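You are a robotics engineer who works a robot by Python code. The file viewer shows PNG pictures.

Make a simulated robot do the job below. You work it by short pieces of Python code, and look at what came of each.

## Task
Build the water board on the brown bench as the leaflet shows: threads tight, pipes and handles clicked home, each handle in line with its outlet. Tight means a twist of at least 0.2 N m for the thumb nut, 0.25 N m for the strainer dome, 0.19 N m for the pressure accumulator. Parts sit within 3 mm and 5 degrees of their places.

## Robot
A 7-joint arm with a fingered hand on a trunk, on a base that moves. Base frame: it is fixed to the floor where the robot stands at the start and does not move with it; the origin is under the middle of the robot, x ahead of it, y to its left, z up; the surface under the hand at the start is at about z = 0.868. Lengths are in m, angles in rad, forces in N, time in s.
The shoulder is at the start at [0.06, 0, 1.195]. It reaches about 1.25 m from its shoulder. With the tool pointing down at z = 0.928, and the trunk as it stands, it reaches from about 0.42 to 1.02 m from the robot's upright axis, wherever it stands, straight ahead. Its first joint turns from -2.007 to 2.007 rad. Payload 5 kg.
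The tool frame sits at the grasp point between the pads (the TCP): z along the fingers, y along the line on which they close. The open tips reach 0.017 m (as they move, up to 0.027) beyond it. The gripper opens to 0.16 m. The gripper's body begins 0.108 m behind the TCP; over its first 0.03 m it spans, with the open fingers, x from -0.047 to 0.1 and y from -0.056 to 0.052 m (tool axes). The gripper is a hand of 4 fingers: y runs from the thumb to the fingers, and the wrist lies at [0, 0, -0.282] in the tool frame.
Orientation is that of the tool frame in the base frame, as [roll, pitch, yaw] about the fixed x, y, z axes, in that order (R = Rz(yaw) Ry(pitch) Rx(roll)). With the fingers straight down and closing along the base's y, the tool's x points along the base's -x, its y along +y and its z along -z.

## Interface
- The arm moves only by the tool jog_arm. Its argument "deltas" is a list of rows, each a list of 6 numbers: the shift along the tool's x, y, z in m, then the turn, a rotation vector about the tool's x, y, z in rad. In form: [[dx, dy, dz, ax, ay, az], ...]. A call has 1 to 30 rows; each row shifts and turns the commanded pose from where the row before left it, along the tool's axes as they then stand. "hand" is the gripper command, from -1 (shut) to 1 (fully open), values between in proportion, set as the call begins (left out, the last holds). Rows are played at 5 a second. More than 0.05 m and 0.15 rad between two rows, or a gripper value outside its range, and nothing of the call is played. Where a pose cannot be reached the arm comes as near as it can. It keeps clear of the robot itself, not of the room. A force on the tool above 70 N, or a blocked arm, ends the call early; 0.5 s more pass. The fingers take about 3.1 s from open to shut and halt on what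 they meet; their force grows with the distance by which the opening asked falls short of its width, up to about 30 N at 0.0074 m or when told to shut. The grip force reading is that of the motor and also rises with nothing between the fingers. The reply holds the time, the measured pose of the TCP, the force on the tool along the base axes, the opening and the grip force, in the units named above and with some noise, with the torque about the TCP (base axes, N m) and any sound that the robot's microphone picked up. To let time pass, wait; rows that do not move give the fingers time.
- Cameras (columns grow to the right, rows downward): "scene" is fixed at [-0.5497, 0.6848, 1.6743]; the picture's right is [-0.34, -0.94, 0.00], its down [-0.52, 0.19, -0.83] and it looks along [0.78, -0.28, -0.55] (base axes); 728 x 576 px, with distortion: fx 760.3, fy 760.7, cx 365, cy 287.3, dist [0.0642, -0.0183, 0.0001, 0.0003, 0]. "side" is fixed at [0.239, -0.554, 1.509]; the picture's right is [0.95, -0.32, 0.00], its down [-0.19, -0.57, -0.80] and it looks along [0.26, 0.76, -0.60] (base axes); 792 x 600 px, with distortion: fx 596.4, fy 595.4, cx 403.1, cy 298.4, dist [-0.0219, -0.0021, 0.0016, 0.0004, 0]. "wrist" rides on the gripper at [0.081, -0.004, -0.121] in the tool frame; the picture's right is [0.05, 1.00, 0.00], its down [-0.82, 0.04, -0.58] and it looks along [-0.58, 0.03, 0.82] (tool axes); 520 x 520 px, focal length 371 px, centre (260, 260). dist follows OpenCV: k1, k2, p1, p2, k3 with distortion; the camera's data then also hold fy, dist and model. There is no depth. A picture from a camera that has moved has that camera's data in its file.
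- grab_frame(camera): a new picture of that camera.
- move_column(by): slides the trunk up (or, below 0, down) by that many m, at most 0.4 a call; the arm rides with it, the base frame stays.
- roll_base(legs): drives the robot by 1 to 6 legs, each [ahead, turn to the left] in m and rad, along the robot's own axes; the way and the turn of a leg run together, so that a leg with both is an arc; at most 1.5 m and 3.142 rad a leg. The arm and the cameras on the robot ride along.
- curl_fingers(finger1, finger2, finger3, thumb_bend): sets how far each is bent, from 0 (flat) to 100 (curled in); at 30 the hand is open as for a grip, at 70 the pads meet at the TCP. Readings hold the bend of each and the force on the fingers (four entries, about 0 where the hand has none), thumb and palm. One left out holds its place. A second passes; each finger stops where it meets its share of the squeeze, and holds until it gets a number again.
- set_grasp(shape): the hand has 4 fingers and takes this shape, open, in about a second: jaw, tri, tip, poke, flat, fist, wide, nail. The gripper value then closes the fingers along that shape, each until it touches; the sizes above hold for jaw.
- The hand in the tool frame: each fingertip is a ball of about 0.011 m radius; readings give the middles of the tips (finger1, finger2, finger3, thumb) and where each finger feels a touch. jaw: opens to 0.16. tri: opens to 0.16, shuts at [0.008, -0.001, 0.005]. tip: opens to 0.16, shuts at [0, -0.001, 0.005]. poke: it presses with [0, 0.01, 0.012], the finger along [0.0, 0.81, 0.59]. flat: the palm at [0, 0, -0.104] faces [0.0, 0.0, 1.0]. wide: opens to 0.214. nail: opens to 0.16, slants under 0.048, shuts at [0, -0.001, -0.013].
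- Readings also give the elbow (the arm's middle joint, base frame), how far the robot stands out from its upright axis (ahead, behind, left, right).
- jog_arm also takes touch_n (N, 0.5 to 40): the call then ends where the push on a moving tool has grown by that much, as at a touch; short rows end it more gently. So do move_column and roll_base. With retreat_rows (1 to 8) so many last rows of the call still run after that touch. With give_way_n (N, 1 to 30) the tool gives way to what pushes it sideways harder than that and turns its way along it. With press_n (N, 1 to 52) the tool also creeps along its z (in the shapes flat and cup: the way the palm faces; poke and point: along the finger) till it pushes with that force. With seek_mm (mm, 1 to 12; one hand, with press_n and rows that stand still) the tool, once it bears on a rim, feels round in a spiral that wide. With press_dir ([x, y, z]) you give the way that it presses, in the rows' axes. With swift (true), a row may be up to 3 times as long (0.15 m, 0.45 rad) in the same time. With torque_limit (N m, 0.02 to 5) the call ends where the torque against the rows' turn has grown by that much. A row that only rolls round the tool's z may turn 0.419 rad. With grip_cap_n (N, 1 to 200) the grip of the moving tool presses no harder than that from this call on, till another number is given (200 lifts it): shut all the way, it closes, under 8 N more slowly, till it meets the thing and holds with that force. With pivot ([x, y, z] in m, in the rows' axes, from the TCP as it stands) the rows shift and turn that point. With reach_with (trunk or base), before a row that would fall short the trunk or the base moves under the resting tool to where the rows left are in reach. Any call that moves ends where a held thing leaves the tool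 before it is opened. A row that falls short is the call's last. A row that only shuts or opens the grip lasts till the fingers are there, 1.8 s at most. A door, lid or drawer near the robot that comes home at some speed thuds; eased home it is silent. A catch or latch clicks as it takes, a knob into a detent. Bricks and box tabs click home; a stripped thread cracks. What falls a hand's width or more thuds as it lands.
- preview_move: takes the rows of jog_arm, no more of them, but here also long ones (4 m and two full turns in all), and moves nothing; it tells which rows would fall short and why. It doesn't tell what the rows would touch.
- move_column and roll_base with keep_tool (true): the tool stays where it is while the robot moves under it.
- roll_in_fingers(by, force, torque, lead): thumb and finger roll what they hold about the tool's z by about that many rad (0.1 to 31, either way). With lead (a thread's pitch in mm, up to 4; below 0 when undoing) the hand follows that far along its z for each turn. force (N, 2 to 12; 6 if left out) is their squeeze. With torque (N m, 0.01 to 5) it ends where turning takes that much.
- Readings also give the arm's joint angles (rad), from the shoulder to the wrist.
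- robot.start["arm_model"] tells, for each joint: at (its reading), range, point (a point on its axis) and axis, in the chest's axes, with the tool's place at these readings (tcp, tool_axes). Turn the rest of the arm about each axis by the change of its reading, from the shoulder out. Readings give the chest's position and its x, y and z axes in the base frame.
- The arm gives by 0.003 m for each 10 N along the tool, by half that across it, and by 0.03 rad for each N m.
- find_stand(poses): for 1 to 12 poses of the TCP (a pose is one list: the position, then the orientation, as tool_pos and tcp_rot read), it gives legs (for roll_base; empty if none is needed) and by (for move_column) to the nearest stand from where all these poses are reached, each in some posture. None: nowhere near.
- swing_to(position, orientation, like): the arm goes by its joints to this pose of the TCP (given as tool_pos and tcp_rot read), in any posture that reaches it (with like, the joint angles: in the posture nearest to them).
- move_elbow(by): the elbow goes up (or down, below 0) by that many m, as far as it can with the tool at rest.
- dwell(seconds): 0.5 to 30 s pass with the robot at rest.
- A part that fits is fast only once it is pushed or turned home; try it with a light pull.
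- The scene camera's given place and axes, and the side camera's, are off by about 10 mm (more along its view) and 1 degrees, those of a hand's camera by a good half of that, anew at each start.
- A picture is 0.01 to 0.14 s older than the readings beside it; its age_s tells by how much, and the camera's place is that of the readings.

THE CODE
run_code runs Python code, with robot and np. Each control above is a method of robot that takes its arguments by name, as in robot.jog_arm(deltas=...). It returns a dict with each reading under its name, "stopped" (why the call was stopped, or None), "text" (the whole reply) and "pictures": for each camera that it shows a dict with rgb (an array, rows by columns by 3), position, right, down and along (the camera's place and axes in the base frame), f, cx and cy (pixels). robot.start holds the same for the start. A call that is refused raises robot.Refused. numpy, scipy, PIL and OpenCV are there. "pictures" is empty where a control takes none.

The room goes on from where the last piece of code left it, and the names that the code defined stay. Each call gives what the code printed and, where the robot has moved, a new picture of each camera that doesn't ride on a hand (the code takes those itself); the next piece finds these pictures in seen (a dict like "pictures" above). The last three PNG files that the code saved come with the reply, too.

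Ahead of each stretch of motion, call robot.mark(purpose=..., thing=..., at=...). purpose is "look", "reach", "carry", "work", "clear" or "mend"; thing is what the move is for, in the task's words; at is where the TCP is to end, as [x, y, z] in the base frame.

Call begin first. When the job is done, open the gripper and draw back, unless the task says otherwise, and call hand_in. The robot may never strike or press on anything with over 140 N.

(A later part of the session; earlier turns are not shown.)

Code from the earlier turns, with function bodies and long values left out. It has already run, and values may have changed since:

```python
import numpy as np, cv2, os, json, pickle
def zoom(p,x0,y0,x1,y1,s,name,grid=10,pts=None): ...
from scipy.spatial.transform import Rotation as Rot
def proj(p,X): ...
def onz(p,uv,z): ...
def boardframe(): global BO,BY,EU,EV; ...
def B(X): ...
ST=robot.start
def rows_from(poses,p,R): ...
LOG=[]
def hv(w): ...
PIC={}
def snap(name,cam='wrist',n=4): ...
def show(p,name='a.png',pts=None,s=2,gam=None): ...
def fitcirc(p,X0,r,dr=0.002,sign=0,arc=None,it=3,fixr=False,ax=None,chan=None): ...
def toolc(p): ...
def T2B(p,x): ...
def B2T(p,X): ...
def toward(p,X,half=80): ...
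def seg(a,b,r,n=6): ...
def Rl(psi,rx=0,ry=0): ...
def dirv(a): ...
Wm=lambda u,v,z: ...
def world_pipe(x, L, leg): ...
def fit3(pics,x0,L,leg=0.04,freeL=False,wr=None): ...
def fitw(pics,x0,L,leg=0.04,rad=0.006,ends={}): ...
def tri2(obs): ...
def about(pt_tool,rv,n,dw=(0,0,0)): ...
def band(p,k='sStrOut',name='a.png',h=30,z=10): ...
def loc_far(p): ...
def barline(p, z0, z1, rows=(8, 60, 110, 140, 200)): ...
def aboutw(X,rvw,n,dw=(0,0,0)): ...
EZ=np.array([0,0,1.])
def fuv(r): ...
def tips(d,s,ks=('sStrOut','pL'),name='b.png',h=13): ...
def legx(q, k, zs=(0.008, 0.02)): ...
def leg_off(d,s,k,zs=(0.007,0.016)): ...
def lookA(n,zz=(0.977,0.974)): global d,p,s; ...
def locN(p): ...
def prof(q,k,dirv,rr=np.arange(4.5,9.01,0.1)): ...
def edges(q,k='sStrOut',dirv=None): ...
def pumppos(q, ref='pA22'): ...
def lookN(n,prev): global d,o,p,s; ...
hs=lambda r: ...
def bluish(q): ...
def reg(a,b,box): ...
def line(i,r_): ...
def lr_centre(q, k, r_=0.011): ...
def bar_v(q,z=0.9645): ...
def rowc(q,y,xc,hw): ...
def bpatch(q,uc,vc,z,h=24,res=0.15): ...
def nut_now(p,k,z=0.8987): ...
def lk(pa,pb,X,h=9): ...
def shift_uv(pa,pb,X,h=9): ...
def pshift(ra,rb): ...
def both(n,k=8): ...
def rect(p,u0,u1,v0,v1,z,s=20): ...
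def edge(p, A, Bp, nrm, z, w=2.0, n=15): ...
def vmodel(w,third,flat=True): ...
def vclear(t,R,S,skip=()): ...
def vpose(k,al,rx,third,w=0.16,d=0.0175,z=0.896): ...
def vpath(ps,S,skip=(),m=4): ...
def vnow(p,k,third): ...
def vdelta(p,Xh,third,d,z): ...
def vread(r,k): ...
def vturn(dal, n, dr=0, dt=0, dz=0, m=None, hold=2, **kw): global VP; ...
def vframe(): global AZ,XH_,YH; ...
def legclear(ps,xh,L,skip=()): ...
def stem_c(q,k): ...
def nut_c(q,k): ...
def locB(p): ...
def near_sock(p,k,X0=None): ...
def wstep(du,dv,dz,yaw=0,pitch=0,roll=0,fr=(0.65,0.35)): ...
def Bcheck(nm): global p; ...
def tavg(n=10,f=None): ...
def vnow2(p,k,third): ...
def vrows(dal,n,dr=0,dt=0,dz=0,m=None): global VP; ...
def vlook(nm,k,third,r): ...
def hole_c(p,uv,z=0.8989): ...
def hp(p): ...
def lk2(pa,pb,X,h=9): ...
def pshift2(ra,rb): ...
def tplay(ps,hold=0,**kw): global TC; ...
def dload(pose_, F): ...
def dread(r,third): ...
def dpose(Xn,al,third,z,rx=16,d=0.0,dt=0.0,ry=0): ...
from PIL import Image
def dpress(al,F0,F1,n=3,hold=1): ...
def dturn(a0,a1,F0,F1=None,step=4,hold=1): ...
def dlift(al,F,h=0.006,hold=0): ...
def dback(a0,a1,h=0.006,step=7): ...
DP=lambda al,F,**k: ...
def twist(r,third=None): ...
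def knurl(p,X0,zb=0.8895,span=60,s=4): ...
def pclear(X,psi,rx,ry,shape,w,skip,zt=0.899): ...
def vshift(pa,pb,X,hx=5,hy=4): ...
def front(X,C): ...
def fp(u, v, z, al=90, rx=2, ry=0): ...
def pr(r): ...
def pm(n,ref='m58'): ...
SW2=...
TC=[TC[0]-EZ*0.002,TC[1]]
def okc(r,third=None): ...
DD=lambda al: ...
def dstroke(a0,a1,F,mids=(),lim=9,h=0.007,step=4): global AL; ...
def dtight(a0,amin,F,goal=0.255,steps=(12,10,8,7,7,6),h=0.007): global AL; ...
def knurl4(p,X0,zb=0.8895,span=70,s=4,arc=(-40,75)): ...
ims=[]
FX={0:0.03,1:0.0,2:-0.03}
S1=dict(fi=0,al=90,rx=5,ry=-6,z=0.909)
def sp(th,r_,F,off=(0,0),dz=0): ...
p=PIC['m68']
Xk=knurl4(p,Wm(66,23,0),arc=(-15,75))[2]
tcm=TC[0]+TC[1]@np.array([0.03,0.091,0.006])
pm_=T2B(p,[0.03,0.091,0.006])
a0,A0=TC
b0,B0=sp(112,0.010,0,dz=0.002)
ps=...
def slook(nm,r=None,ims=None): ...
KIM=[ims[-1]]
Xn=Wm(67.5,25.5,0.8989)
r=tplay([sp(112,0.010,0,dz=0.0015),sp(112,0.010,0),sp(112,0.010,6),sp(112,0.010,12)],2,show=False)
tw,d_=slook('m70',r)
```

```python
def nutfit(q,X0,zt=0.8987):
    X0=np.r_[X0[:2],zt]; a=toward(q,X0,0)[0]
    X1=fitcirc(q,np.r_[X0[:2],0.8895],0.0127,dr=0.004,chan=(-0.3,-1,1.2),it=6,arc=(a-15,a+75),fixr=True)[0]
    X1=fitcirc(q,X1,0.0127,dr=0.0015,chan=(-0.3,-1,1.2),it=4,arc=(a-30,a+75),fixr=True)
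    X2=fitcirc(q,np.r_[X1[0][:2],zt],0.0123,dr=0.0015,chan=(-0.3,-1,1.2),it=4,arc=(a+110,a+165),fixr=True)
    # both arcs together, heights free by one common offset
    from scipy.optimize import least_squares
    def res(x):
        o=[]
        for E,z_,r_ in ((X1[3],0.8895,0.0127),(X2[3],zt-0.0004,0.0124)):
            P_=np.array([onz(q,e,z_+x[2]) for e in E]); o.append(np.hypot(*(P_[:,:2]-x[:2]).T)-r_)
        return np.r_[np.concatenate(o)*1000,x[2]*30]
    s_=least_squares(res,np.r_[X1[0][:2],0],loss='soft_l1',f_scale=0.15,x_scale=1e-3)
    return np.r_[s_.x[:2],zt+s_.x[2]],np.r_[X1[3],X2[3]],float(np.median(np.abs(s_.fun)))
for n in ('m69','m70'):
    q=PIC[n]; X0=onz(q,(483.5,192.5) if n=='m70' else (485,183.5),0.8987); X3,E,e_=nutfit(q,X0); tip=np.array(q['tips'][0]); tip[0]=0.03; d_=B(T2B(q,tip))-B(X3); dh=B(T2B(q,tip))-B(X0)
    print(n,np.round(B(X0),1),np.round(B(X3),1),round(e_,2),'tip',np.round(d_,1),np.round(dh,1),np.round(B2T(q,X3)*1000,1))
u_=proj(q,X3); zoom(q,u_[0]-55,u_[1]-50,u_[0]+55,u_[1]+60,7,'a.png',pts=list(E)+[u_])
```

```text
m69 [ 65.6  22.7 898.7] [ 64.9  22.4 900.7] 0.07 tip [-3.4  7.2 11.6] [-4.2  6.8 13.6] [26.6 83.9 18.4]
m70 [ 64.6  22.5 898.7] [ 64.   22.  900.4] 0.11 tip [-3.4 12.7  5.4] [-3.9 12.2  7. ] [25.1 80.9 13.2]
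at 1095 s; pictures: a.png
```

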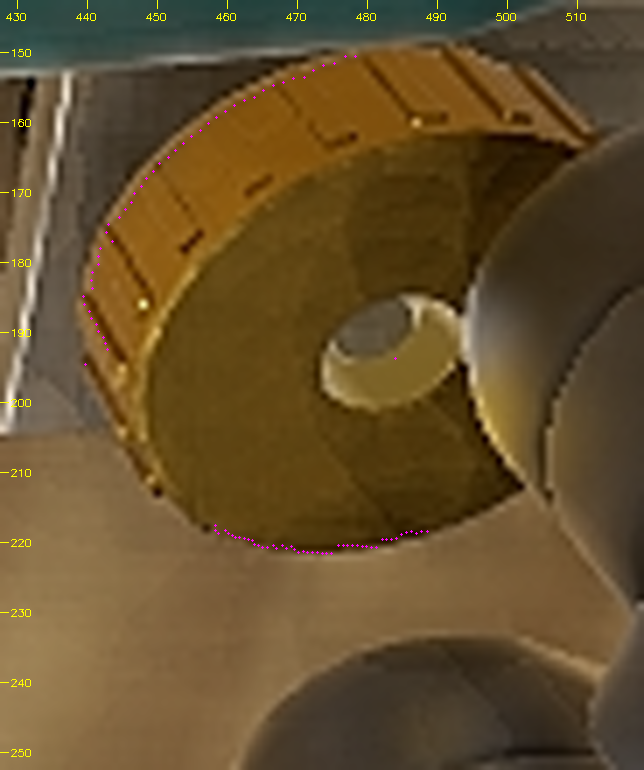

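```python
def slook(nm,r):
    q=snap(nm,'wrist',3); fi=S1['fi']
    X3,E,e_=nutfit(q,S1['X']); X3=onz(q,proj(q,X3),0.8987); S1['X']=X3
    tip=np.array(r['fingertips'][fi]); tip[0]=FX[fi]; c=T2B(q,tip); d_=B(c)-B(X3)
    s_='tip angle %.0f r %.1f z %.4f y %.1f'%(np.degrees(np.arctan2(d_[1],d_[0])),np.hypot(*d_[:2]),c[2],tip[1]*1000)
    F=np.array(r.get('mean force',r['wrist_force'])); tw=(d_[0]*(F@EV)-d_[1]*(F@EU))/1000
    s_+=' | twist(tip) %.3f twist(T) %.3f'%(tw,(np.array(r['ft_torque'])-np.cross(X3-toolc(q)[0],F))[2])
    a=toward(q,X3,0)[0]; ang=np.arange(*S1.get('ang',(80,230)),0.25); zz=np.arange(0.901,0.888,-0.0001)[:130]
    X=X3[None,None,:]+0.0127*np.stack([np.cos(np.radians(ang)),np.sin(np.radians(ang)),0*ang],-1)[None]; X=np.repeat(X,len(zz),0); X[...,2]=zz[:,None]
    uv=proj(q,X).astype(np.float32); im=cv2.remap(q['rgb'],uv[...,0],uv[...,1],cv2.INTER_CUBIC).copy()
    for a2 in range(int(ang[0]),int(ang[-1]),10): x_=int((a2-ang[0])*4); cv2.line(im,(x_,120),(x_,130),(255,0,255),1); cv2.putText(im,str(a2),(x_+1,128),0,0.3,(255,0,255),1)
    print(s_,np.round(B(X3)[:2],1),round(e_,2)); KIM.append(im)
    Image.fromarray(cv2.resize(np.vstack(KIM[-7:]),None,fx=1.8,fy=1.1)).save('b.png')
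    u_=proj(q,np.r_[X3[:2],0.895]); zoom(q,u_[0]-55,u_[1]-50,u_[0]+55,u_[1]+60,7,'a.png',pts=list(E))
    return tw,d_
KIM=[]; S1['X']=Wm(64.6,22.5,0.8987)
ps=[sp(112,0.010,4),sp(112,0.010,0,dz=0.002)]
Xn=Wm(67.85,23.7,0.8989); S1['z']=0.9098
ps+=[sp(122,0.0097,0,dz=0.002),sp(122,0.0097,0,dz=0.0005),sp(122,0.0097,4),sp(122,0.0097,8)]
r=tplay(ps,2,show=False); pr(r); tw,d_=slook('m71',r)
assert 8.3<np.hypot(*d_[:2])<11.3 and r['touch'][0][1]<0.095
def off_(s_,a_=25): return (s_*np.cos(np.radians(a_)),s_*np.sin(np.radians(a_)))
r=tplay([sp(122,0.0097,F_,off_(s_,5)) for F_,s_ in ((12,1),(16,2.5),(19,4),(22,5))],2,show=False); pr(r); tw,d_=slook('m72',r)
```

```text
Fu -0.5 Fv -2.0 Fz 9.6 [9.6, 0.0, 0.0, 0.0, 0.0, 0.0] [[0.0306, 0.0919, 0.014], None, None, None] None
tip angle 137 r 8.8 z 0.9095 y 90.2 | twist(tip) 0.016 twist(T) -0.058 [67.3 25.3] 0.1
Fu -5.2 Fv -6.0 Fz 29.4 [30.7, 0.0, 0.0, 0.1, 0.0, 0.0] [[0.0308, 0.0929, 0.0137], None, None, None] None
tip angle 113 r 9.4 z 0.9066 y 90.2 | twist(tip) 0.066 twist(T) 0.054 [66.  22.3] 0.07
at 1098 s; pictures: scene, side, b.png, a.png
```

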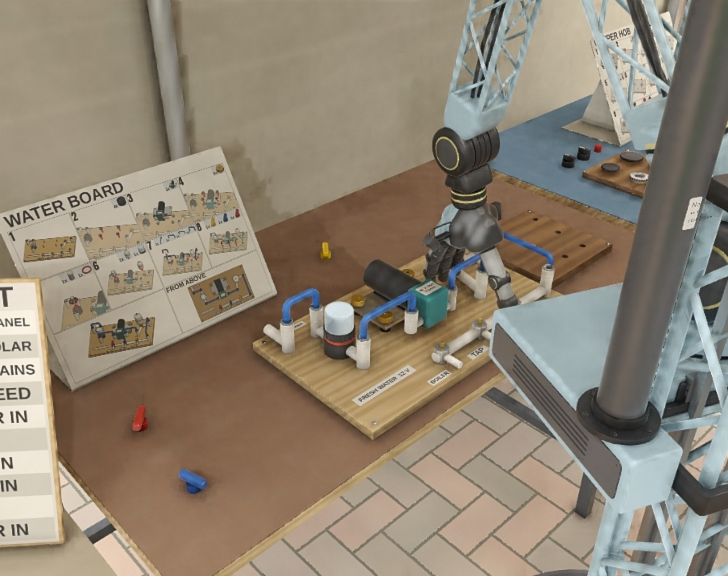

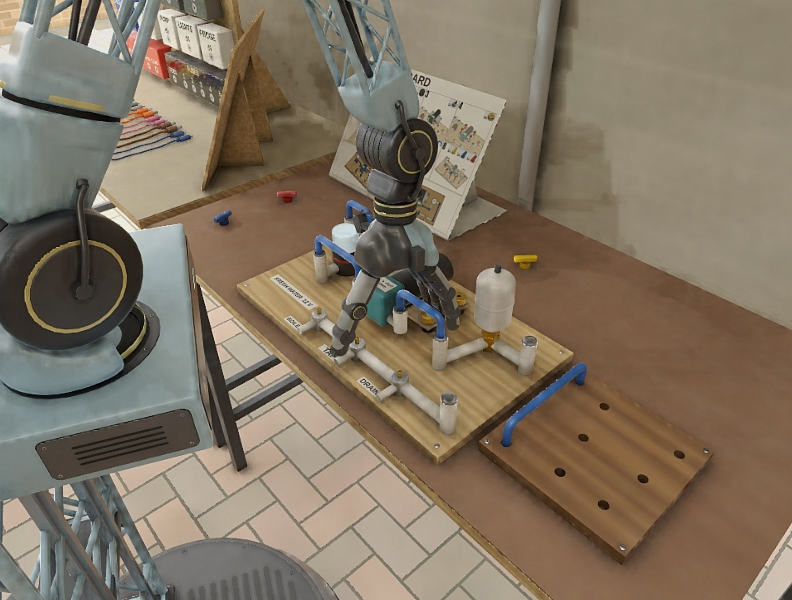

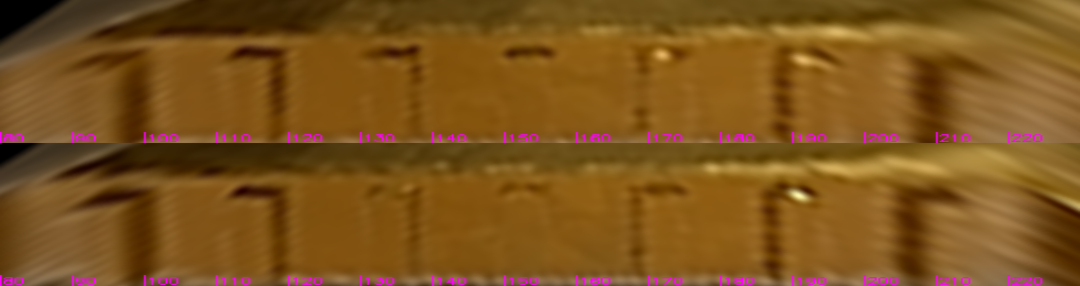

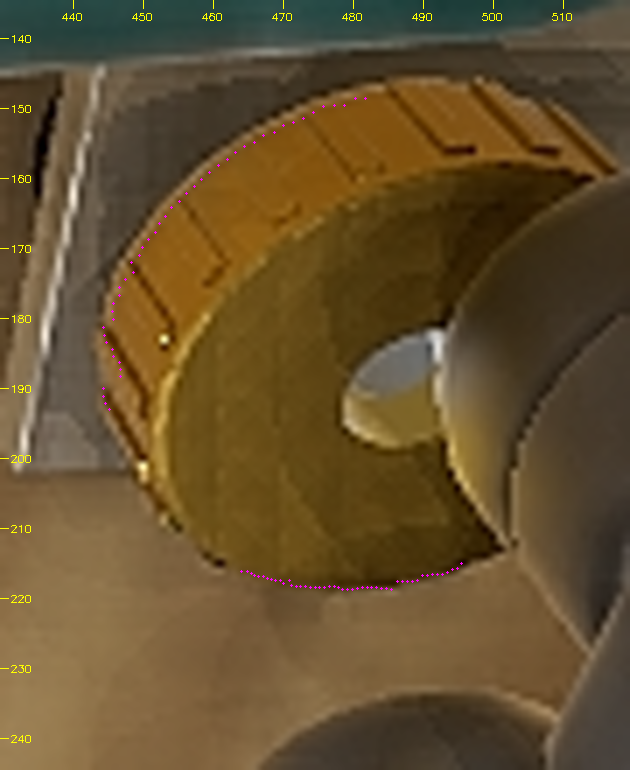

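```python
def slook(nm,r):
    q=snap(nm,'wrist',3); fi=S1['fi']
    X3,E,e_=nutfit(q,S1['X']); uc=proj(q,X3); X3=onz(q,uc,0.8987); S1['X']=X3
    tip=np.array(r['fingertips'][fi]); tip[0]=FX[fi]; c=T2B(q,tip)
    F=np.array(r.get('mean force',r['wrist_force']))
    X4=onz(q,uc,c[2]-0.008) if F[2]>3 else X3
    d_=B(c)-B(X4)
    s_='tip angle %.0f r %.1f z %.4f y %.1f'%(np.degrees(np.arctan2(d_[1],d_[0])),np.hypot(*d_[:2]),c[2],tip[1]*1000)
    tw=(d_[0]*(F@EV)-d_[1]*(F@EU))/1000
    s_+=' | twist(tip) %.3f twist(T) %.3f'%(tw,(np.array(r['ft_torque'])-np.cross(X4-toolc(q)[0],F))[2])
    a=toward(q,X3,0)[0]; ang=np.arange(*S1.get('ang',(80,230)),0.25); zz=np.arange(0.901,0.888,-0.0001)[:130]
    X=X3[None,None,:]+0.0127*np.stack([np.cos(np.radians(ang)),np.sin(np.radians(ang)),0*ang],-1)[None]; X=np.repeat(X,len(zz),0); X[...,2]=zz[:,None]
    uv=proj(q,X).astype(np.float32); im=cv2.remap(q['rgb'],uv[...,0],uv[...,1],cv2.INTER_CUBIC).copy()
    for a2 in range(int(ang[0]),int(ang[-1]),10): x_=int((a2-ang[0])*4); cv2.line(im,(x_,120),(x_,130),(255,0,255),1); cv2.putText(im,str(a2),(x_+1,128),0,0.3,(255,0,255),1)
    print(s_,np.round(B(X3)[:2],1),round(e_,2)); KIM.append(im)
    Image.fromarray(cv2.resize(np.vstack(KIM[-7:]),None,fx=1.8,fy=1.1)).save('b.png')
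    u_=proj(q,np.r_[X3[:2],0.895]); zoom(q,u_[0]-55,u_[1]-50,u_[0]+55,u_[1]+60,7,'a.png',pts=list(E))
    return tw,d_
r=tplay([sp(122,0.0097,F_,o_) for F_,o_ in ((24,(7,0.4)),(26,(9,0.3)),(27,(11,0.2)))],2,show=False); pr(r); tw,d_=slook('m73',r)
```

```text
Fu -8.2 Fv -5.8 Fz 34.8 [34.4, 0.0, 0.1, 0.1, 0.0, 0.0] [[0.0311, 0.0925, 0.0118], None, None, None] None
tip angle 93 r 11.7 z 0.9073 y 92.6 | twist(tip) 0.099 twist(T) 0.122 [66.4 23.5] 0.08
at 1099 s; pictures: scene, side, b.png, a.png
```

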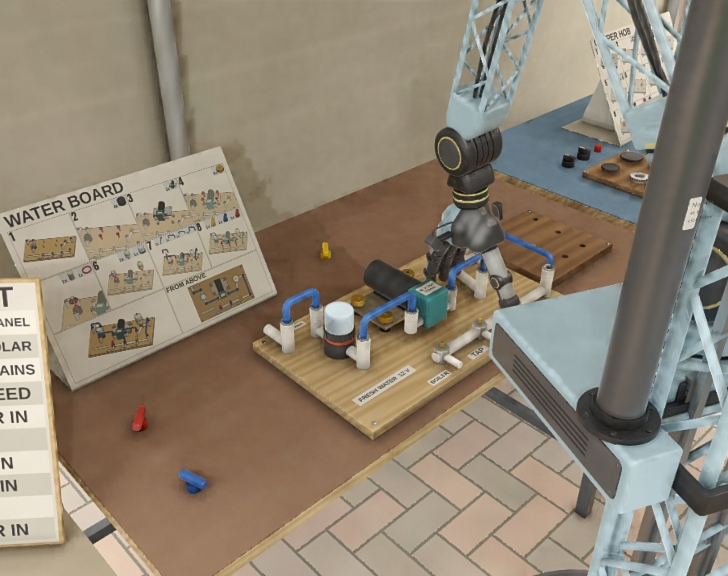

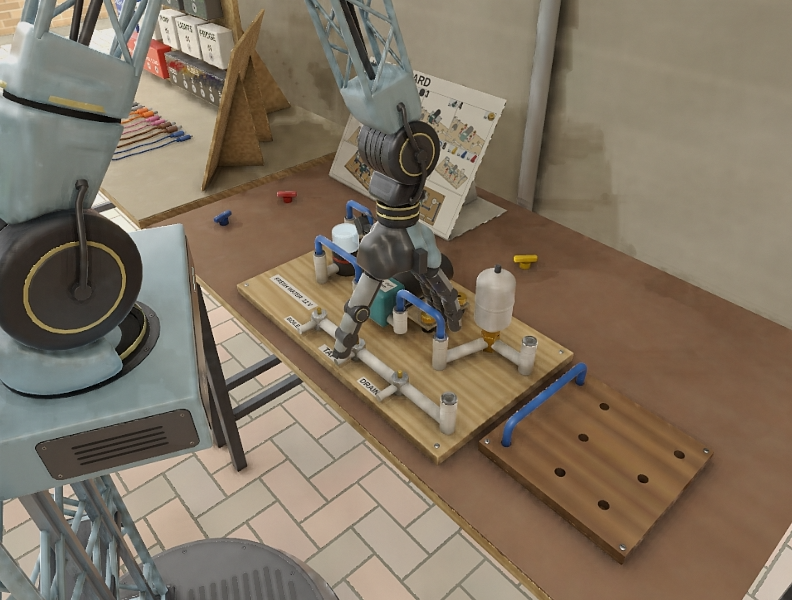

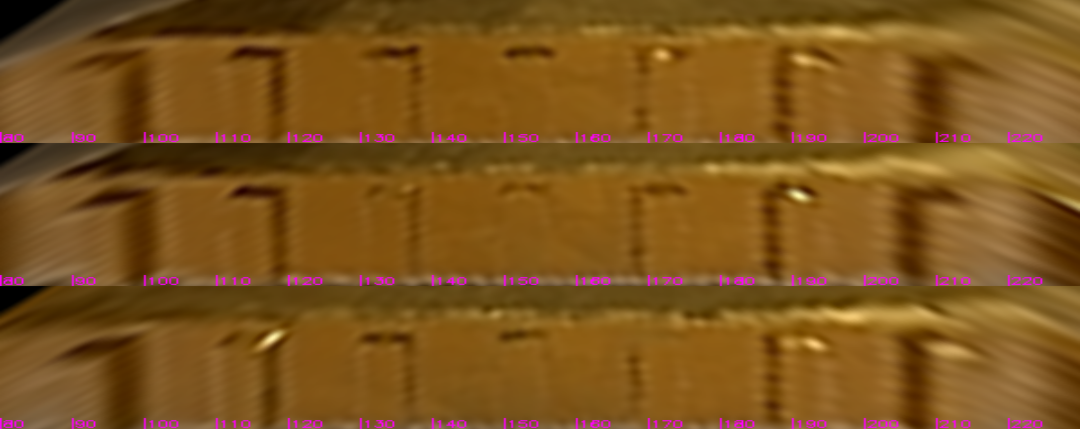

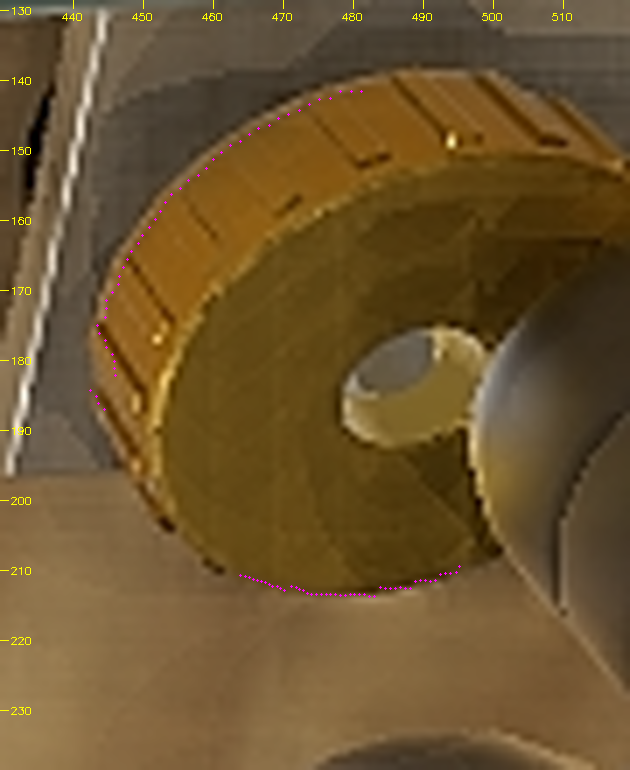

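```python
r=tplay([sp(122,0.0097,18,(8,0)),sp(122,0.0097,8,(5,0)),sp(122,0.0097,0,(4,0)),sp(122,0.0097,0,(3,0),dz=0.004)],0,show=False,hand=1.0); pr(r)
for i,e in enumerate(LOG):
    if 825<e['time']<1000 and max(e['finger forces'][:5])>3 and (e.get('shape')=='tip' or e['gripper_width']>0.1):
        F=np.array(e.get('mean force',e['wrist_force']))
        print(line(i,e),'Fuv(%.0f,%.0f,%.0f)'%(F@EU,F@EV,F[2]),e['finger forces'][:5],[np.round(np.array(x)*1000).astype(int).tolist() for x in (e.get('touch') or []) if x is not None],[np.round(np.array(x)*1000).astype(int).tolist() for x,y in zip(e['fingertips'],e.get('touch') or []) if y is not None])
```

```text
Fu 0.5 Fv -0.0 Fz -0.4 [0.1, 0.0, 0.1, 0.1, 0.0, 0.1] None None
318 t837 (-66,95,903) psi-101 tilt0 tip w21 g20 F0 Tz0.11  Fuv(-1,-0,0) [0.0, 18.1, 0.0, 0.0, 19.1] [[-2, 12, 6], [0, -12, 4]] [[0, 19, 6], [0, -23, 4]]
319 t838 (-66,96,904) psi-76 tilt0 tip w20 g21 F-0 Tz-0.18  Fuv(-1,-2,-0) [0.0, 16.7, 0.0, 0.1, 17.8] [[1, 11, 5], [-1, -14, 4]] [[0, 17, 4], [1, -20, 3]]
320 t840 (-66,96,904) psi-44 tilt0 tip w20 g20 F-0 Tz-0.03  Fuv(1,-0,-0) [0.0, 16.3, 0.0, 0.0, 16.8] [[0, 10, 4], [-1, -12, 4]] [[0, 17, 4], [1, -20, 3]]
323 t847 (67,94,904) psi-94 tilt0 tip w14 g20 F1 Tz0.02  Fuv(0,-1,6) [0.0, 17.9, 0.1, 0.0, 18.9] [[0, 10, 6], [0, -12, 3]] [[0, 15, 5], [0, -19, 3]]
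324 t848 (68,94,903) psi-68 tilt0 tip w14 g20 F3 Tz-0.07  Fuv(0,-1,3) [0.0, 17.2, 0.1, 0.1, 22.0] [[0, 13, 7], [1, -13, 5]] [[0, 15, 5], [0, -19, 3]]
325 t850 (66,96,904) psi-35 tilt0 tip w16 g20 F3 Tz0.00  Fuv(1,-0,3) [0.0, 16.7, 0.0, 0.1, 19.5] [[1, 11, 5], [0, -13, 4]] [[0, 15, 5], [0, -19, 3]]
334 t874 (8,-25,924) psi-129 tilt13 jaw w159 g0 F-1 Tz-0.12  Fuv(5,2,-0) [3.2, 3.4, 0.0, 0.1, 0.0] [[24, 86, 6], [7, 87, 5]] [[30, 92, 5], [0, 93, 4]]
335 t875 (5,-27,924) psi-129 tilt13 jaw w159 g0 F-3 Tz-0.28  Fuv(15,9,-2) [10.4, 9.6, 0.0, 0.1, 0.0] [[26, 88, 5], [6, 89, 5]] [[29, 94, 5], [0, 94, 4]]
336 t877 (31,-46,924) psi-106 tilt12 jaw w160 g0 F-2 Tz-1.32  Fuv(24,14,-1) [20.0, 22.3, 0.0, 0.1, 0.0] [[25, 90, 4], [6, 86, 7]] [[29, 94, 5], [0, 89, 7]]
337 t880 (89,-57,925) psi-61 tilt14 jaw w159 g0 F2 Tz-0.10  Fuv(-2,10,2) [0.0, 5.7, 0.0, 0.1, 0.0] [[6, 92, 4]] [[0, 98, 3]]
342 t888 (-85,-54,926) psi-70 tilt15 jaw w160 g0 F-2 Tz0.16  Fuv(1,13,-2) [0.0, 8.9, 9.2, 0.0, 0.0] [[-7, 90, 6], [-26, 91, 5]] [[0, 95, 4], [-30, 95, 4]]
343 t890 (-52,-52,928) psi-46 tilt14 jaw w160 g0 F-2 Tz-0.20  Fuv(-0,22,-2) [0.1, 15.6, 13.1, 0.0, 0.0] [[-3, 87, 7], [-24, 84, 8]] [[0, 93, 5], [-30, 89, 8]]
344 t892 (-9,-36,926) psi-10 tilt15 jaw w159 g0 F9 Tz0.11  Fuv(-1,1,5) [2.6, 17.6, 6.8, 0.1, 0.0] [[37, 67, -57], [-6, 86, 9], [-26, 91, 4]] [[30, 92, 6], [0, 81, 9], [-30, 95, 5]]
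375 t942 (65,94,904) psi-32 tilt0 tip w18 g20 F0 Tz-0.04  Fuv(-0,1,0) [0.1, 17.3, 0.0, 0.0, 16.2] [[0, 12, 4], [0, -12, 4]] [[0, 18, 5], [0, -20, 4]]
376 t943 (66,93,903) psi-66 tilt0 tip w18 g20 F-3 Tz0.15  Fuv(0,-1,-3) [0.1, 17.2, 0.1, 0.0, 17.4] [[0, 12, 6], [0, -12, 4]] [[1, 18, 6], [0, -20, 4]]
377 t946 (68,94,904) psi-96 tilt0 tip w18 g20 F-1 Tz0.26  Fuv(-1,1,-1) [0.1, 20.1, 0.0, 0.1, 19.6] [[-1, 13, 7], [2, -12, 5]] [[0, 18, 7], [0, -20, 4]]
378 t947 (68,94,904) psi-99 tilt0 tip w18 g20 F-0 Tz0.28  Fuv(-4,0,-0) [0.0, 18.9, 0.0, 0.1, 20.3] [[-1, 12, 6], [3, -12, 5]] [[-1, 18, 6], [0, -20, 5]]
381 t955 (-66,95,904) psi-40 tilt0 tip w18 g20 F0 Tz-0.03  Fuv(-0,0,0) [0.0, 16.8, 0.0, 0.0, 16.1] [[0, 12, 4], [0, -12, 4]] [[0, 17, 5], [0, -19, 3]]
382 t956 (-66,95,902) psi-75 tilt0 tip w17 g20 F0 Tz0.14  Fuv(-2,2,0) [0.1, 17.3, 0.0, 0.1, 15.5] [[0, 13, 5], [-1, -12, 4]] [[0, 16, 4], [0, -19, 3]]
383 t959 (-65,95,904) psi-103 tilt0 tip w16 g20 F1 Tz0.27  Fuv(-2,2,1) [0.0, 19.0, 0.0, 0.0, 17.6] [[-1, 11, 5], [0, -12, 3]] [[0, 16, 4], [0, -19, 3]]
388 t968 (-18,-36,926) psi-18 tilt15 jaw w160 g0 F-1 Tz0.09  Fuv(-4,3,-1) [0.1, 4.4, 1.1, 0.1, 0.0] [[-4, 87, 5], [-22, 88, 6]] [[0, 94, 5], [-29, 92, 6]]
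389 t971 (-55,-51,926) psi-47 tilt15 jaw w160 g0 F0 Tz0.43  Fuv(-7,5,-1) [0.0, 6.7, 3.7, 0.1, 0.1] [[-7, 84, 7], [-25, 84, 6]] [[0, 90, 7], [-29, 90, 5]]
390 t972 (-90,-47,925) psi-73 tilt15 jaw w160 g0 F-0 Tz0.19  Fuv(-1,7,-1) [0.1, 4.1, 5.7, 0.0, 0.0] [[-6, 84, 6], [-26, 85, 6]] [[0, 90, 6], [-29, 90, 5]]
391 t975 (-22,-43,924) psi-24 tilt14 jaw w160 g0 F-1 Tz0.10  Fuv(-6,7,-1) [0.2, 6.0, 3.4, 0.1, 0.0] [[-5, 90, 4], [-24, 90, 5]] [[0, 97, 4], [-30, 94, 5]]
392 t978 (-53,-52,924) psi-46 tilt14 jaw w160 g0 F-1 Tz0.59  Fuv(-10,15,-1) [0.0, 12.5, 9.1, 0.0, 0.0] [[-6, 86, 6], [-25, 86, 6]] [[0, 91, 6], [-30, 93, 6]]
393 t980 (-88,-49,924) psi-73 tilt14 jaw w160 g0 F-0 Tz0.52  Fuv(-1,21,0) [0.0, 14.2, 10.4, 0.1, 0.0] [[-5, 86, 7], [-25, 85, 5]] [[0, 91, 6], [-30, 90, 7]]
394 t983 (-20,-45,924) psi-24 tilt15 jaw w160 g0 F0 Tz0.03  Fuv(-3,3,0) [0.0, 4.2, 1.8, 0.0, 0.1] [[-3, 92, 3], [-25, 88, 5]] [[0, 97, 4], [-30, 91, 6]]
395 t986 (-64,-58,924) psi-55 tilt14 jaw w160 g0 F1 Tz0.45  Fuv(-8,8,0) [0.0, 12.6, 9.8, 0.0, 0.0] [[-3, 88, 5], [-25, 90, 5]] [[0, 90, 7], [-30, 91, 6]]
398 t995 (-36,-60,940) psi-37 tilt15 jaw w159 g0 F12 Tz-0.13  Fuv(2,-1,11) [0.0, 2.0, 8.8, 0.1, 0.1] [[-6, 100, 14], [-24, 99, 14]] [[0, 91, 6], [-30, 90, 7]]
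399 t996 (-40,-52,938) psi-36 tilt16 jaw w160 g0 F16 Tz0.15  Fuv(-1,-3,16) [0.1, 13.0, 2.9, 0.0, 0.0] [[-3, 90, 13], [-26, 89, 14]] [[0, 91, 7], [-30, 90, 7]]
400 t999 (-85,-52,936) psi-70 tilt17 jaw w160 g0 F7 Tz0.02  Fuv(1,7,7) [0.1, 5.8, 8.3, 0.0, 0.1] [[-6, 88, 10], [-25, 89, 9]] [[-1, 93, 5], [-30, 93, 5]]
at 1101 s; pictures: scene, side
```

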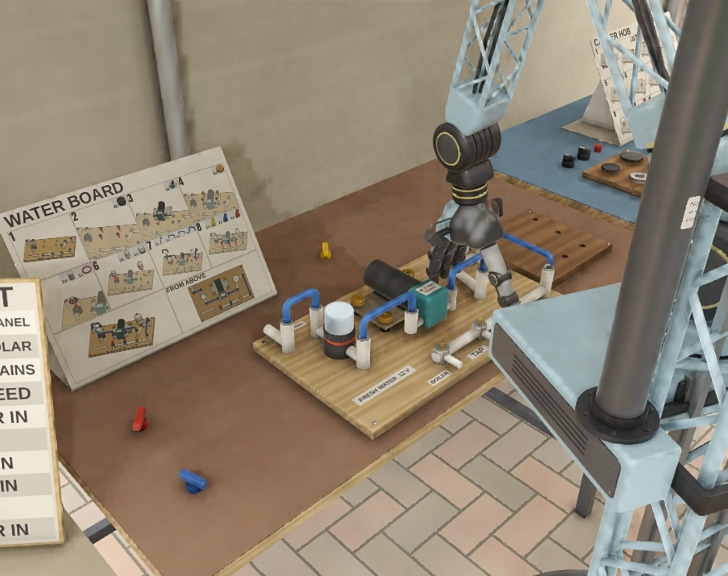

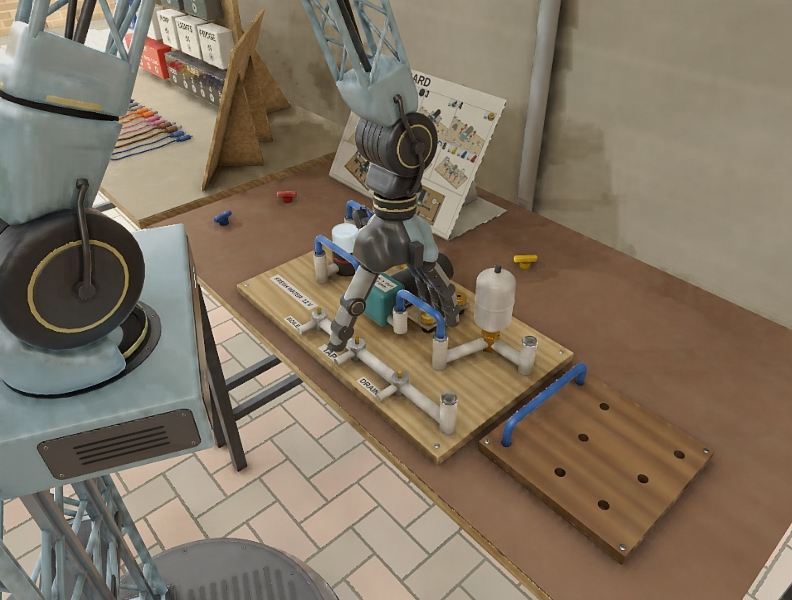

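```python
tw_=[(e['gripper_width'],np.array(e['fingertips'])) for e in LOG if e.get('shape')=='jaw' and e['grip_force']<1 and max(e['finger forces'])<0.5]
for w_,t_ in sorted(tw_,key=lambda x:x[0]):
    if w_<0.155: print(round(w_,4),np.round(t_[:,1:].ravel()*1000,1))
def jmodel(w):
    h=w*500; S=[]; dz=10*np.sin(np.pi*np.clip(h/80,0,1))
    for x in (-30,0,30):
        a_,b_,c_,d_=(x,36,-100),(x,h*0.5+49,-52+dz*0.6),(x,h+28-h*0.12,-13-h*0.04+dz),(x,h+11,6+dz)
        S+=seg(a_,b_,13,5)+seg(b_,c_,12.5,5)+seg(c_,d_,11.5,4)
        for e in (-4,4): S+=seg((x+e,38-(80-h)*0.12,-80+(80-h)*0.05),(x+e,b_[1]-19,b_[2]-1),6,6)+seg((x+e,b_[1]-19,b_[2]-1),(x+e,c_[1]-12,c_[2]-9),6,5)
    a_,b_,c_,d_=(0,-38,-100),(0,-h*0.5-53,-53+dz*0.6),(0,-h-25+h*0.08,-19+dz),(0,-h-13,4+dz)
    S+=seg(a_,b_,18,5)+seg(b_,c_,16.5,5)+seg(c_,d_,14,4)
    for x in (-25,25):
        for y in (-30,30): S+=seg((x,y,-128),(x,y,-160),28,2)
    S+=seg((0,0,-180),(0,0,-330),48)+seg((-58,0,-125),(-58,0,-160),16,2)+seg((50,0,-135),(90,-5,-138),22,3)
    return np.array(S),np.array([0,h+11,6+dz])/1000
for key,X,fi,rng in (('NR',Wm(66,22.5,0),0,range(35,125,10)),('NL',Wm(-66,22.5,0),2,range(55,150,10))):
    for w_ in (0.06,0.08,0.10):
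        S,tipc=jmodel(w_); o=[]
        for al in rng:
            R=Rl(al-156.7,0,0); t=np.r_[X[:2]+0.017*dirv(al-66.7)[:2],0.897]-R@(tipc+[FX[fi],0,0])
            c_=vclear(t,R,S,('st'+key,'plate')); o.append('%d:%.0f(%s)'%(al,c_[0],c_[1]))
        print(key,w_,' '.join(o))
```

```text
0.0173 [ 18.4   6.2  18.6   5.8  20.    6.3 -20.9   5. ]
0.0208 [ 20.7   7.   21.4   6.8  21.4   7.1 -22.7   3.9]
0.0216 [ 21.4   6.4  20.6   6.7  20.6   7.4 -24.3   3.8]
0.0239 [ 22.7   5.3  23.3   5.8  22.5   7.1 -24.2   3.5]
0.0247 [ 22.2   7.2  23.3   5.8  22.5   7.1 -25.2   4.3]
0.0252 [ 22.3   6.3  23.    7.   22.9   5.5 -25.6   3.4]
0.0252 [ 22.3   6.3  23.    7.   22.9   5.5 -25.6   3.4]
0.026 [ 22.6   6.   23.3   5.7  23.    5.3 -24.9   3.4]
0.026 [ 22.6   6.   23.3   5.7  23.    5.3 -24.9   3.4]
0.0264 [ 23.1   5.6  23.2   6.7  22.7   6.1 -25.    3.8]
0.0264 [ 23.1   5.6  23.2   6.7  22.7   6.1 -25.    3.8]
0.0265 [ 23.4   6.   23.1   5.5  22.9   6.1 -25.8   4. ]
0.0267 [ 24.4   7.   24.2   5.1  25.4   6.2 -26.2   4.9]
0.0272 [ 24.2   6.2  23.8   7.3  23.7   5.8 -25.5   3.8]
0.0275 [ 25.    5.4  24.8   5.8  25.3   6.2 -25.3   4.1]
0.0275 [ 25.    5.4  24.8   5.8  25.3   6.2 -25.3   4.1]
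0.0277 [ 24.2   6.2  23.8   7.3  23.7   5.8 -25.5   3.8]
0.0277 [ 24.2   6.2  23.8   7.3  23.7   5.8 -25.5   3.8]
0.0277 [ 24.6   5.5  24.8   5.8  25.3   6.2 -25.3   4.1]
0.0286 [ 24.4   6.6  23.4   7.6  23.7   6.5 -25.5   3.6]
0.0286 [ 24.4   6.6  23.4   7.6  23.7   6.5 -25.5   3.6]
0.0286 [ 24.4   6.6  23.4   7.6  23.7   6.5 -25.5   3.6]
0.0294 [ 24.3   5.5  25.5   5.8  26.1   7.4 -29.    4.2]
0.0299 [ 24.3   5.5  25.5   5.8  26.1   7.4 -29.    4.2]
0.031 [ 25.6   6.1  26.4   6.1  26.3   5.9 -27.3   3.9]
0.031 [ 25.6   6.1  26.6   6.   26.3   5.9 -27.3   3.9]
0.051 [ 30.2   6.5  29.9   6.9  29.1   6.9 -46.    3.8]
0.0511 [ 27.8   6.7  28.2   7.4  27.2   7.3 -47.9   4.7]
0.0589 [ 40.4   6.7  39.1   6.1  40.7   5.9 -43.1   4.3]
0.0596 [ 40.3   6.1  40.6   5.8  40.5   6.8 -42.6   4.1]
0.0639 [ 37.8   5.6  46.1   6.3  38.5   5.5 -45.1   3.9]
0.0642 [ 43.2   6.3  42.8   6.3  41.3   6.2 -45.2   4.3]
0.0676 [ 44.    5.1  45.1   6.1  44.    6.3 -46.8   3.1]
0.0685 [ 43.2   5.6  45.1   5.5  45.    5.8 -46.6   3.9]
0.0686 [ 45.2   5.6  45.5   5.5  45.1   5.5 -46.8   3.6]
0.0712 [ 46.1   6.8  46.7   5.9  46.    6.4 -48.5   3.8]
0.0732 [ 46.7   7.5  47.3   5.8  47.4   6.1 -49.6   3.8]
0.0732 [ 47.9   7.3  47.3   5.8  47.4   6.1 -49.6   3.8]
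0.0733 [ 41.7   6.   49.7   7.2  44.9   7.5 -51.    3.4]
0.0738 [ 47.1   6.4  47.2   5.7  47.    6.1 -50.4   3.9]
0.0753 [ 47.8   5.8  48.7   6.5  48.1   6.1 -50.4   3.4]
0.0775 [ 48.9   6.1  49.    6.8  49.7   7.3 -51.    4.2]
NR 0.06 35:-17(head) 45:-7(head) 55:-3(pR) 65:-2(acc) 75:-8(acc) 85:-6(acc) 95:-0(acc) 105:2(pipeB) 115:-11(sAccIn)
NR 0.08 35:-7(pipeB) 45:2(pipeB) 55:8(accp1) 65:2(acc) 75:-4(acc) 85:-5(acc) 95:-0(acc) 105:4(acc) 115:-6(sAccIn)
NR 0.1 35:-9(pipeB) 45:-2(pipeB) 55:-0(v2) 65:-5(v2) 75:0(acc) 85:-3(acc) 95:-0(acc) 105:3(acc) 115:5(acc)
NL 0.06 55:-14(pipeA) 65:-6(pipeA) 75:2(pipeA) 85:4(str) 95:-1(str) 105:-5(collar) 115:-7(dome) 125:-4(dome) 135:-7(head) 145:-17(head)
NL 0.08 55:-7(pipeA) 65:5(pipeA) 75:12(str) 85:4(str) 95:-1(str) 105:-5(collar) 115:-5(collar) 125:-1(dome) 135:1(pipeA) 145:-7(pipeA)
NL 0.1 55:1(sStrOut) 65:13(motor) 75:12(str) 85:4(str) 95:-1(str) 105:-7(v1) 115:-4(collar) 125:2(collar) 135:-3(pipeA) 145:-9(pipeA)
at 1101 s; pictures: none, as the robot has not moved
```

```python
def jmodel(w):
    h=w*500; S=[]
    for x in (-30,0,30):
        a_,b_,c_,d_=(x,36,-100),(x,h*0.5+49,-52),(x,h+28-h*0.12,-13-h*0.04),(x,h+11,6)
        S+=seg(a_,b_,13,5)+seg(b_,c_,12.5,5)+seg(c_,d_,11.5,4)
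        for e in (-4,4): S+=seg((x+e,38-(80-h)*0.12,-80+(80-h)*0.05),(x+e,b_[1]-19,b_[2]-1),6,6)+seg((x+e,b_[1]-19,b_[2]-1),(x+e,c_[1]-12,c_[2]-9),6,5)
    a_,b_,c_,d_=(0,-38,-100),(0,-h*0.5-53,-53),(0,-h-25+h*0.08,-19),(0,-h-13,4)
    S+=seg(a_,b_,18,5)+seg(b_,c_,16.5,5)+seg(c_,d_,14,4)
    for x in (-25,25):
        for y in (-30,30): S+=seg((x,y,-128),(x,y,-160),28,2)
    S+=seg((0,0,-180),(0,0,-330),48)+seg((-58,0,-125),(-58,0,-160),16,2)+seg((50,0,-135),(90,-5,-138),22,3)
    return np.array(S),np.array([0,h+11,6])/1000
for key,X,fi,rng,ry in (('NR',Wm(66,22.5,0),0,range(48,66,4),-5),('NL',Wm(-66,22.5,0),2,range(66,86,4),4)):
    for w_ in (0.075,0.085):
        S,tipc=jmodel(w_)
        for al in rng:
            o=[]
            for (rr,tt) in ((0.027,0.006),(0.019,0.004),(0.012,0),(0.011,-0.008)):
                R=Rl(al-156.7,0,ry); t=np.r_[X[:2]+rr*dirv(al-66.7)[:2]+tt*dirv(al+23.3)[:2],0.897]-R@(tipc+[FX[fi],0,0])
                c_=vclear(t,R,S,('st'+key,'plate')); o.append('%.0f(%s)'%(c_[0],c_[1]))
            print(key,w_,al,' '.join(o))
```

```text
NR 0.075 48 -9(head) -4(head) 4(head) -2(sAccIn)
NR 0.075 52 -6(head) -0(head) 7(head) -1(sAccIn)
NR 0.075 56 -2(head) 4(head) 9(sAccIn) 1(sAccIn)
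NR 0.075 60 -1(acc) 6(acc) 11(sAccIn) 4(sAccIn)
NR 0.075 64 -2(acc) 4(acc) 8(acc) 6(accp1)
NR 0.085 48 -4(head) 4(head) 3(pipeB) -2(pipeB)
NR 0.085 52 -1(head) 6(head) 6(pipeB) -1(sAccIn)
NR 0.085 56 3(head) 9(head) 6(v2) 1(v2)
NR 0.085 60 1(acc) 8(acc) 4(v2) 1(v2)
NR 0.085 64 -0(acc) 6(acc) 4(v2) 4(v2)
NL 0.075 66 -7(pipeA) 0(pipeA) 6(pipeA) 7(motor)
NL 0.075 70 -3(pipeA) 3(pipeA) 10(pipeA) 8(motor)
NL 0.075 74 -0(pipeA) 6(pipeA) 10(str) 10(motor)
NL 0.075 78 2(pipeA) 7(str) 6(str) 11(motor)
NL 0.075 82 4(pipeA) 4(str) 4(str) 11(str)
NL 0.085 66 -1(pipeA) 4(pipeA) 11(pipeA) 7(motor)
NL 0.085 70 2(pipeA) 8(pipeA) 13(str) 8(motor)
NL 0.085 74 4(pipeA) 11(pipeA) 10(str) 10(motor)
NL 0.085 78 7(pipeA) 7(str) 6(str) 11(motor)
NL 0.085 82 7(str) 4(str) 4(str) 11(str)
at 1101 s; pictures: none, as the robot has not moved
```

```python
import itertools
def side_clear(key,X,fi,al,rx,ry,S,tipc):
    o=[]
    for (rr,tt) in ((0.025,0.005),(0.012,0),(0.011,-0.008)):
        R=Rl(al-156.7,rx,ry); t=np.r_[X[:2]+rr*dirv(al-66.7)[:2]+tt*dirv(al+23.3)[:2],0.897]-R@(tipc+[FX[fi],0,0])
        o.append(vclear(t,R,S,('st'+key,'plate'))[:2])
    return min(o)
for key,X,fi,rng,sg in (('NR',Wm(66,22.5,0),0,range(50,140,5),-1),('NL',Wm(-66,22.5,0),2,range(55,140,5),1)):
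    res_=[]
    for w_ in (0.07,0.08,0.09,0.10,0.11):
        S,tipc=jmodel(w_)
        for al,rx_,ry_ in itertools.product(rng,(0,6),(0,5,10)):
            res_.append((side_clear(key,X,fi,al,rx_,sg*ry_,S,tipc),w_,al,rx_,sg*ry_))
    res_.sort(reverse=True)
    for x_ in res_[:10]: print(key,x_)
    for w_ in (0.07,0.08,0.09): print(' best',[x_ for x_ in res_ if x_[1]==w_][0])
```

```text
NR ((4.0, 'acc'), 0.08, 60, 0, -10)
NR ((3.2, 'acc'), 0.09, 70, 0, -10)
NR ((2.8, 'acc'), 0.08, 65, 0, -10)
NR ((2.7, 'acc'), 0.08, 70, 0, -10)
NR ((2.4, 'acc'), 0.09, 75, 0, -10)
NR ((2.0, 'acc'), 0.08, 75, 0, -10)
NR ((1.7, 'acc'), 0.11, 115, 0, -10)
NR ((1.7, 'acc'), 0.1, 115, 0, -10)
NR ((1.7, 'acc'), 0.08, 60, 0, -5)
NR ((1.6, 'man'), 0.1, 80, 0, -10)
 best ((1.2, 'acc'), 0.07, 70, 0, -10)
 best ((4.0, 'acc'), 0.08, 60, 0, -10)
 best ((3.2, 'acc'), 0.09, 70, 0, -10)
NL ((10.2, 'motor'), 0.11, 70, 0, 0)
NL ((9.4, 'motor'), 0.11, 70, 6, 0)
NL ((9.2, 'motor'), 0.1, 70, 6, 0)
NL ((9.1, 'str'), 0.11, 75, 6, 5)
NL ((9.1, 'str'), 0.1, 75, 6, 5)
NL ((8.9, 'str'), 0.11, 75, 0, 5)
NL ((8.9, 'str'), 0.1, 75, 0, 5)
NL ((8.9, 'str'), 0.09, 75, 0, 5)
NL ((8.9, 'motor'), 0.09, 75, 6, 5)
NL ((8.6, 'str'), 0.11, 75, 6, 0)
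 best ((5.1, 'pipeA'), 0.07, 80, 0, 10)
 best ((7.1, 'motor'), 0.08, 75, 0, 10)
 best ((8.9, 'str'), 0.09, 75, 0, 5)
at 1101 s; pictures: none, as the robot has not moved
```

```python
S2=dict(fi=0,al=60,rx=0,ry=-10,w=0.08,z=0.8975)
def sq(rr,tt,z=None,**k):
    o={**S2,**k}; R=Rl(o['al']-156.7,o['rx'],o['ry']); z=o['z'] if z is None else z
    return np.r_[Xn[:2]+rr/1000*dirv(o['al']-66.7)[:2]+tt/1000*dirv(o['al']+23.3)[:2],z]-R@np.array([FX[o['fi']],o['w']/2+0.011,0.006]),R
Xn=Wm(67.6,23.3,0.8987)
ps=[];ws=[]
for k in range(1,9):
    s_=k/8; w_=max(0.08,0.16-0.0103*k); ps.append(sq(9+8*s_,4-2*s_,0.916+0.009*np.sin(np.pi*min(s_*0.8,1)),al=80-20*s_**1.2,rx=5-2*s_,ry=-6-4*s_,w=w_)); ws.append(w_)
ps+=[sq(21,2,0.916,rx=1.5),sq(24,2,0.911,rx=0.5)]; ws+=[0.08,0.08]
for (t_,R_),w_ in zip(ps,ws): print([vclear(t_,R_,jmodel(w_+e)[0],('stNR',))[:2] for e in (-0.008,0,0.008)])
print(vclear(*sq(24,2),jmodel(0.08)[0],('stNR','plate')),vclear(*sq(11,-6),jmodel(0.08)[0],('stNR','plate')))
print(np.round(np.abs(np.array(rows_from(ps,*TC))).max(0),4)); print(robot.preview_move(deltas=rows_from(ps,*TC))['text'])
```

```text
[(11.7, 'acc'), (9.0, 'acc'), (6.4, 'acc')]
[(11.7, 'acc'), (8.9, 'acc'), (6.2, 'acc')]
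[(11.8, 'acc'), (8.9, 'acc'), (6.0, 'acc')]
[(12.1, 'acc'), (9.0, 'acc'), (6.0, 'acc')]
[(10.8, 'acc'), (9.1, 'acc'), (6.2, 'acc')]
[(9.4, 'acc'), (7.6, 'acc'), (5.9, 'acc')]
[(8.0, 'acc'), (6.2, 'acc'), (4.4, 'acc')]
[(7.1, 'acc'), (5.3, 'acc'), (3.4, 'acc')]
[(4.9, 'acc'), (3.1, 'acc'), (1.2, 'acc')]
[(3.2, 'acc'), (1.3, 'acc'), (-0.5, 'acc')]
(1.9, 'acc', (-30, 69, -52)) (6.5, 'sAccIn', (-30, 51, 6))
[0.0022 0.0058 0.0063 0.026  0.0063 0.0515]
every row is in reach
fingertips at the last pose, as now bent (base frame): [[0.574, 0.143, 0.909], [0.573, 0.113, 0.916], [0.57, 0.084, 0.921], [0.392, 0.135, 0.922]]
at 1101 s; pictures: scene, side
```

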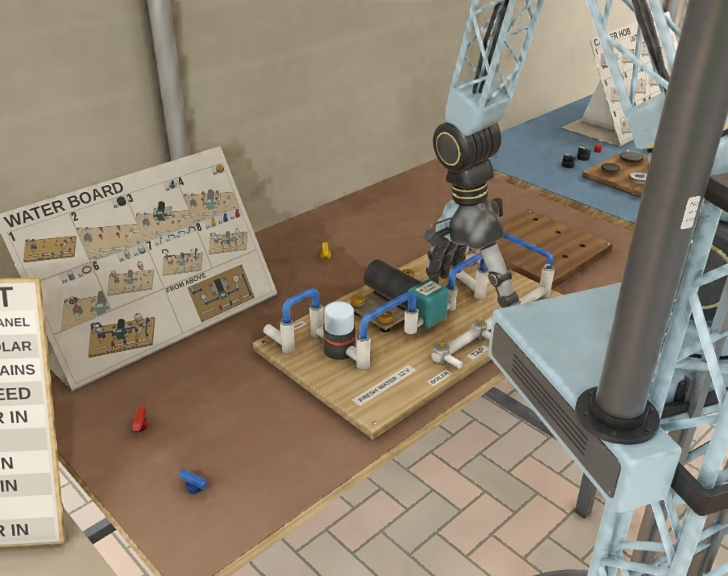

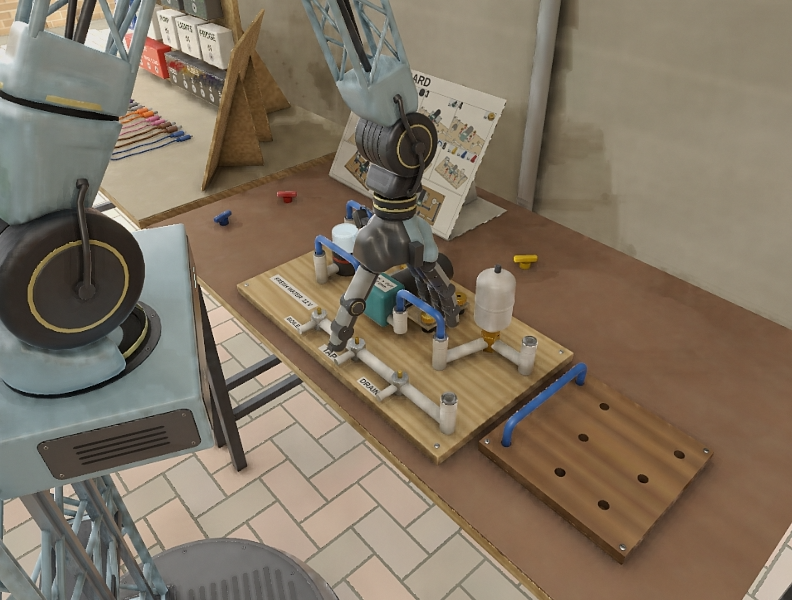

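```python
S2.update(al=58,ry=-11)
ps=[]
for k in range(1,9):
    s_=k/8; w_=max(0.08,0.16-0.0103*k); ps.append(sq(8+7*s_,4-2*s_,0.916+0.007*np.sin(np.pi*min(s_*0.8,1)),al=80-22*s_**1.1,rx=5-2.5*s_,ry=-6-5*s_,w=w_))
ps+=[sq(19,2,0.915,rx=1),sq(22,2,0.911,rx=0)]
r=tplay(ps,1,show=False,hand=hv(0.08)); pr(r); print(r['fingertips'],r['gripper_width'])
p=snap('m74','wrist',3); show(p,'a.png',pts=[proj(p,Wm(66,22.5,0.8987))]); snap('m74s','side',4); zoom(PIC['m74s'],360,230,520,380,6,'b.png')
```

```text
Fu -0.1 Fv 0.0 Fz -0.2 [0.0, 0.0, 0.0, 0.0, 0.0, 0.0] None None
[[0.0306, 0.0503, 0.0054], [-0.0001, 0.0505, 0.0063], [-0.0297, 0.0502, 0.0052], [-0.0004, -0.0538, 0.0046]] 0.0796
at 1103 s; pictures: scene, side, a.png, b.png
```

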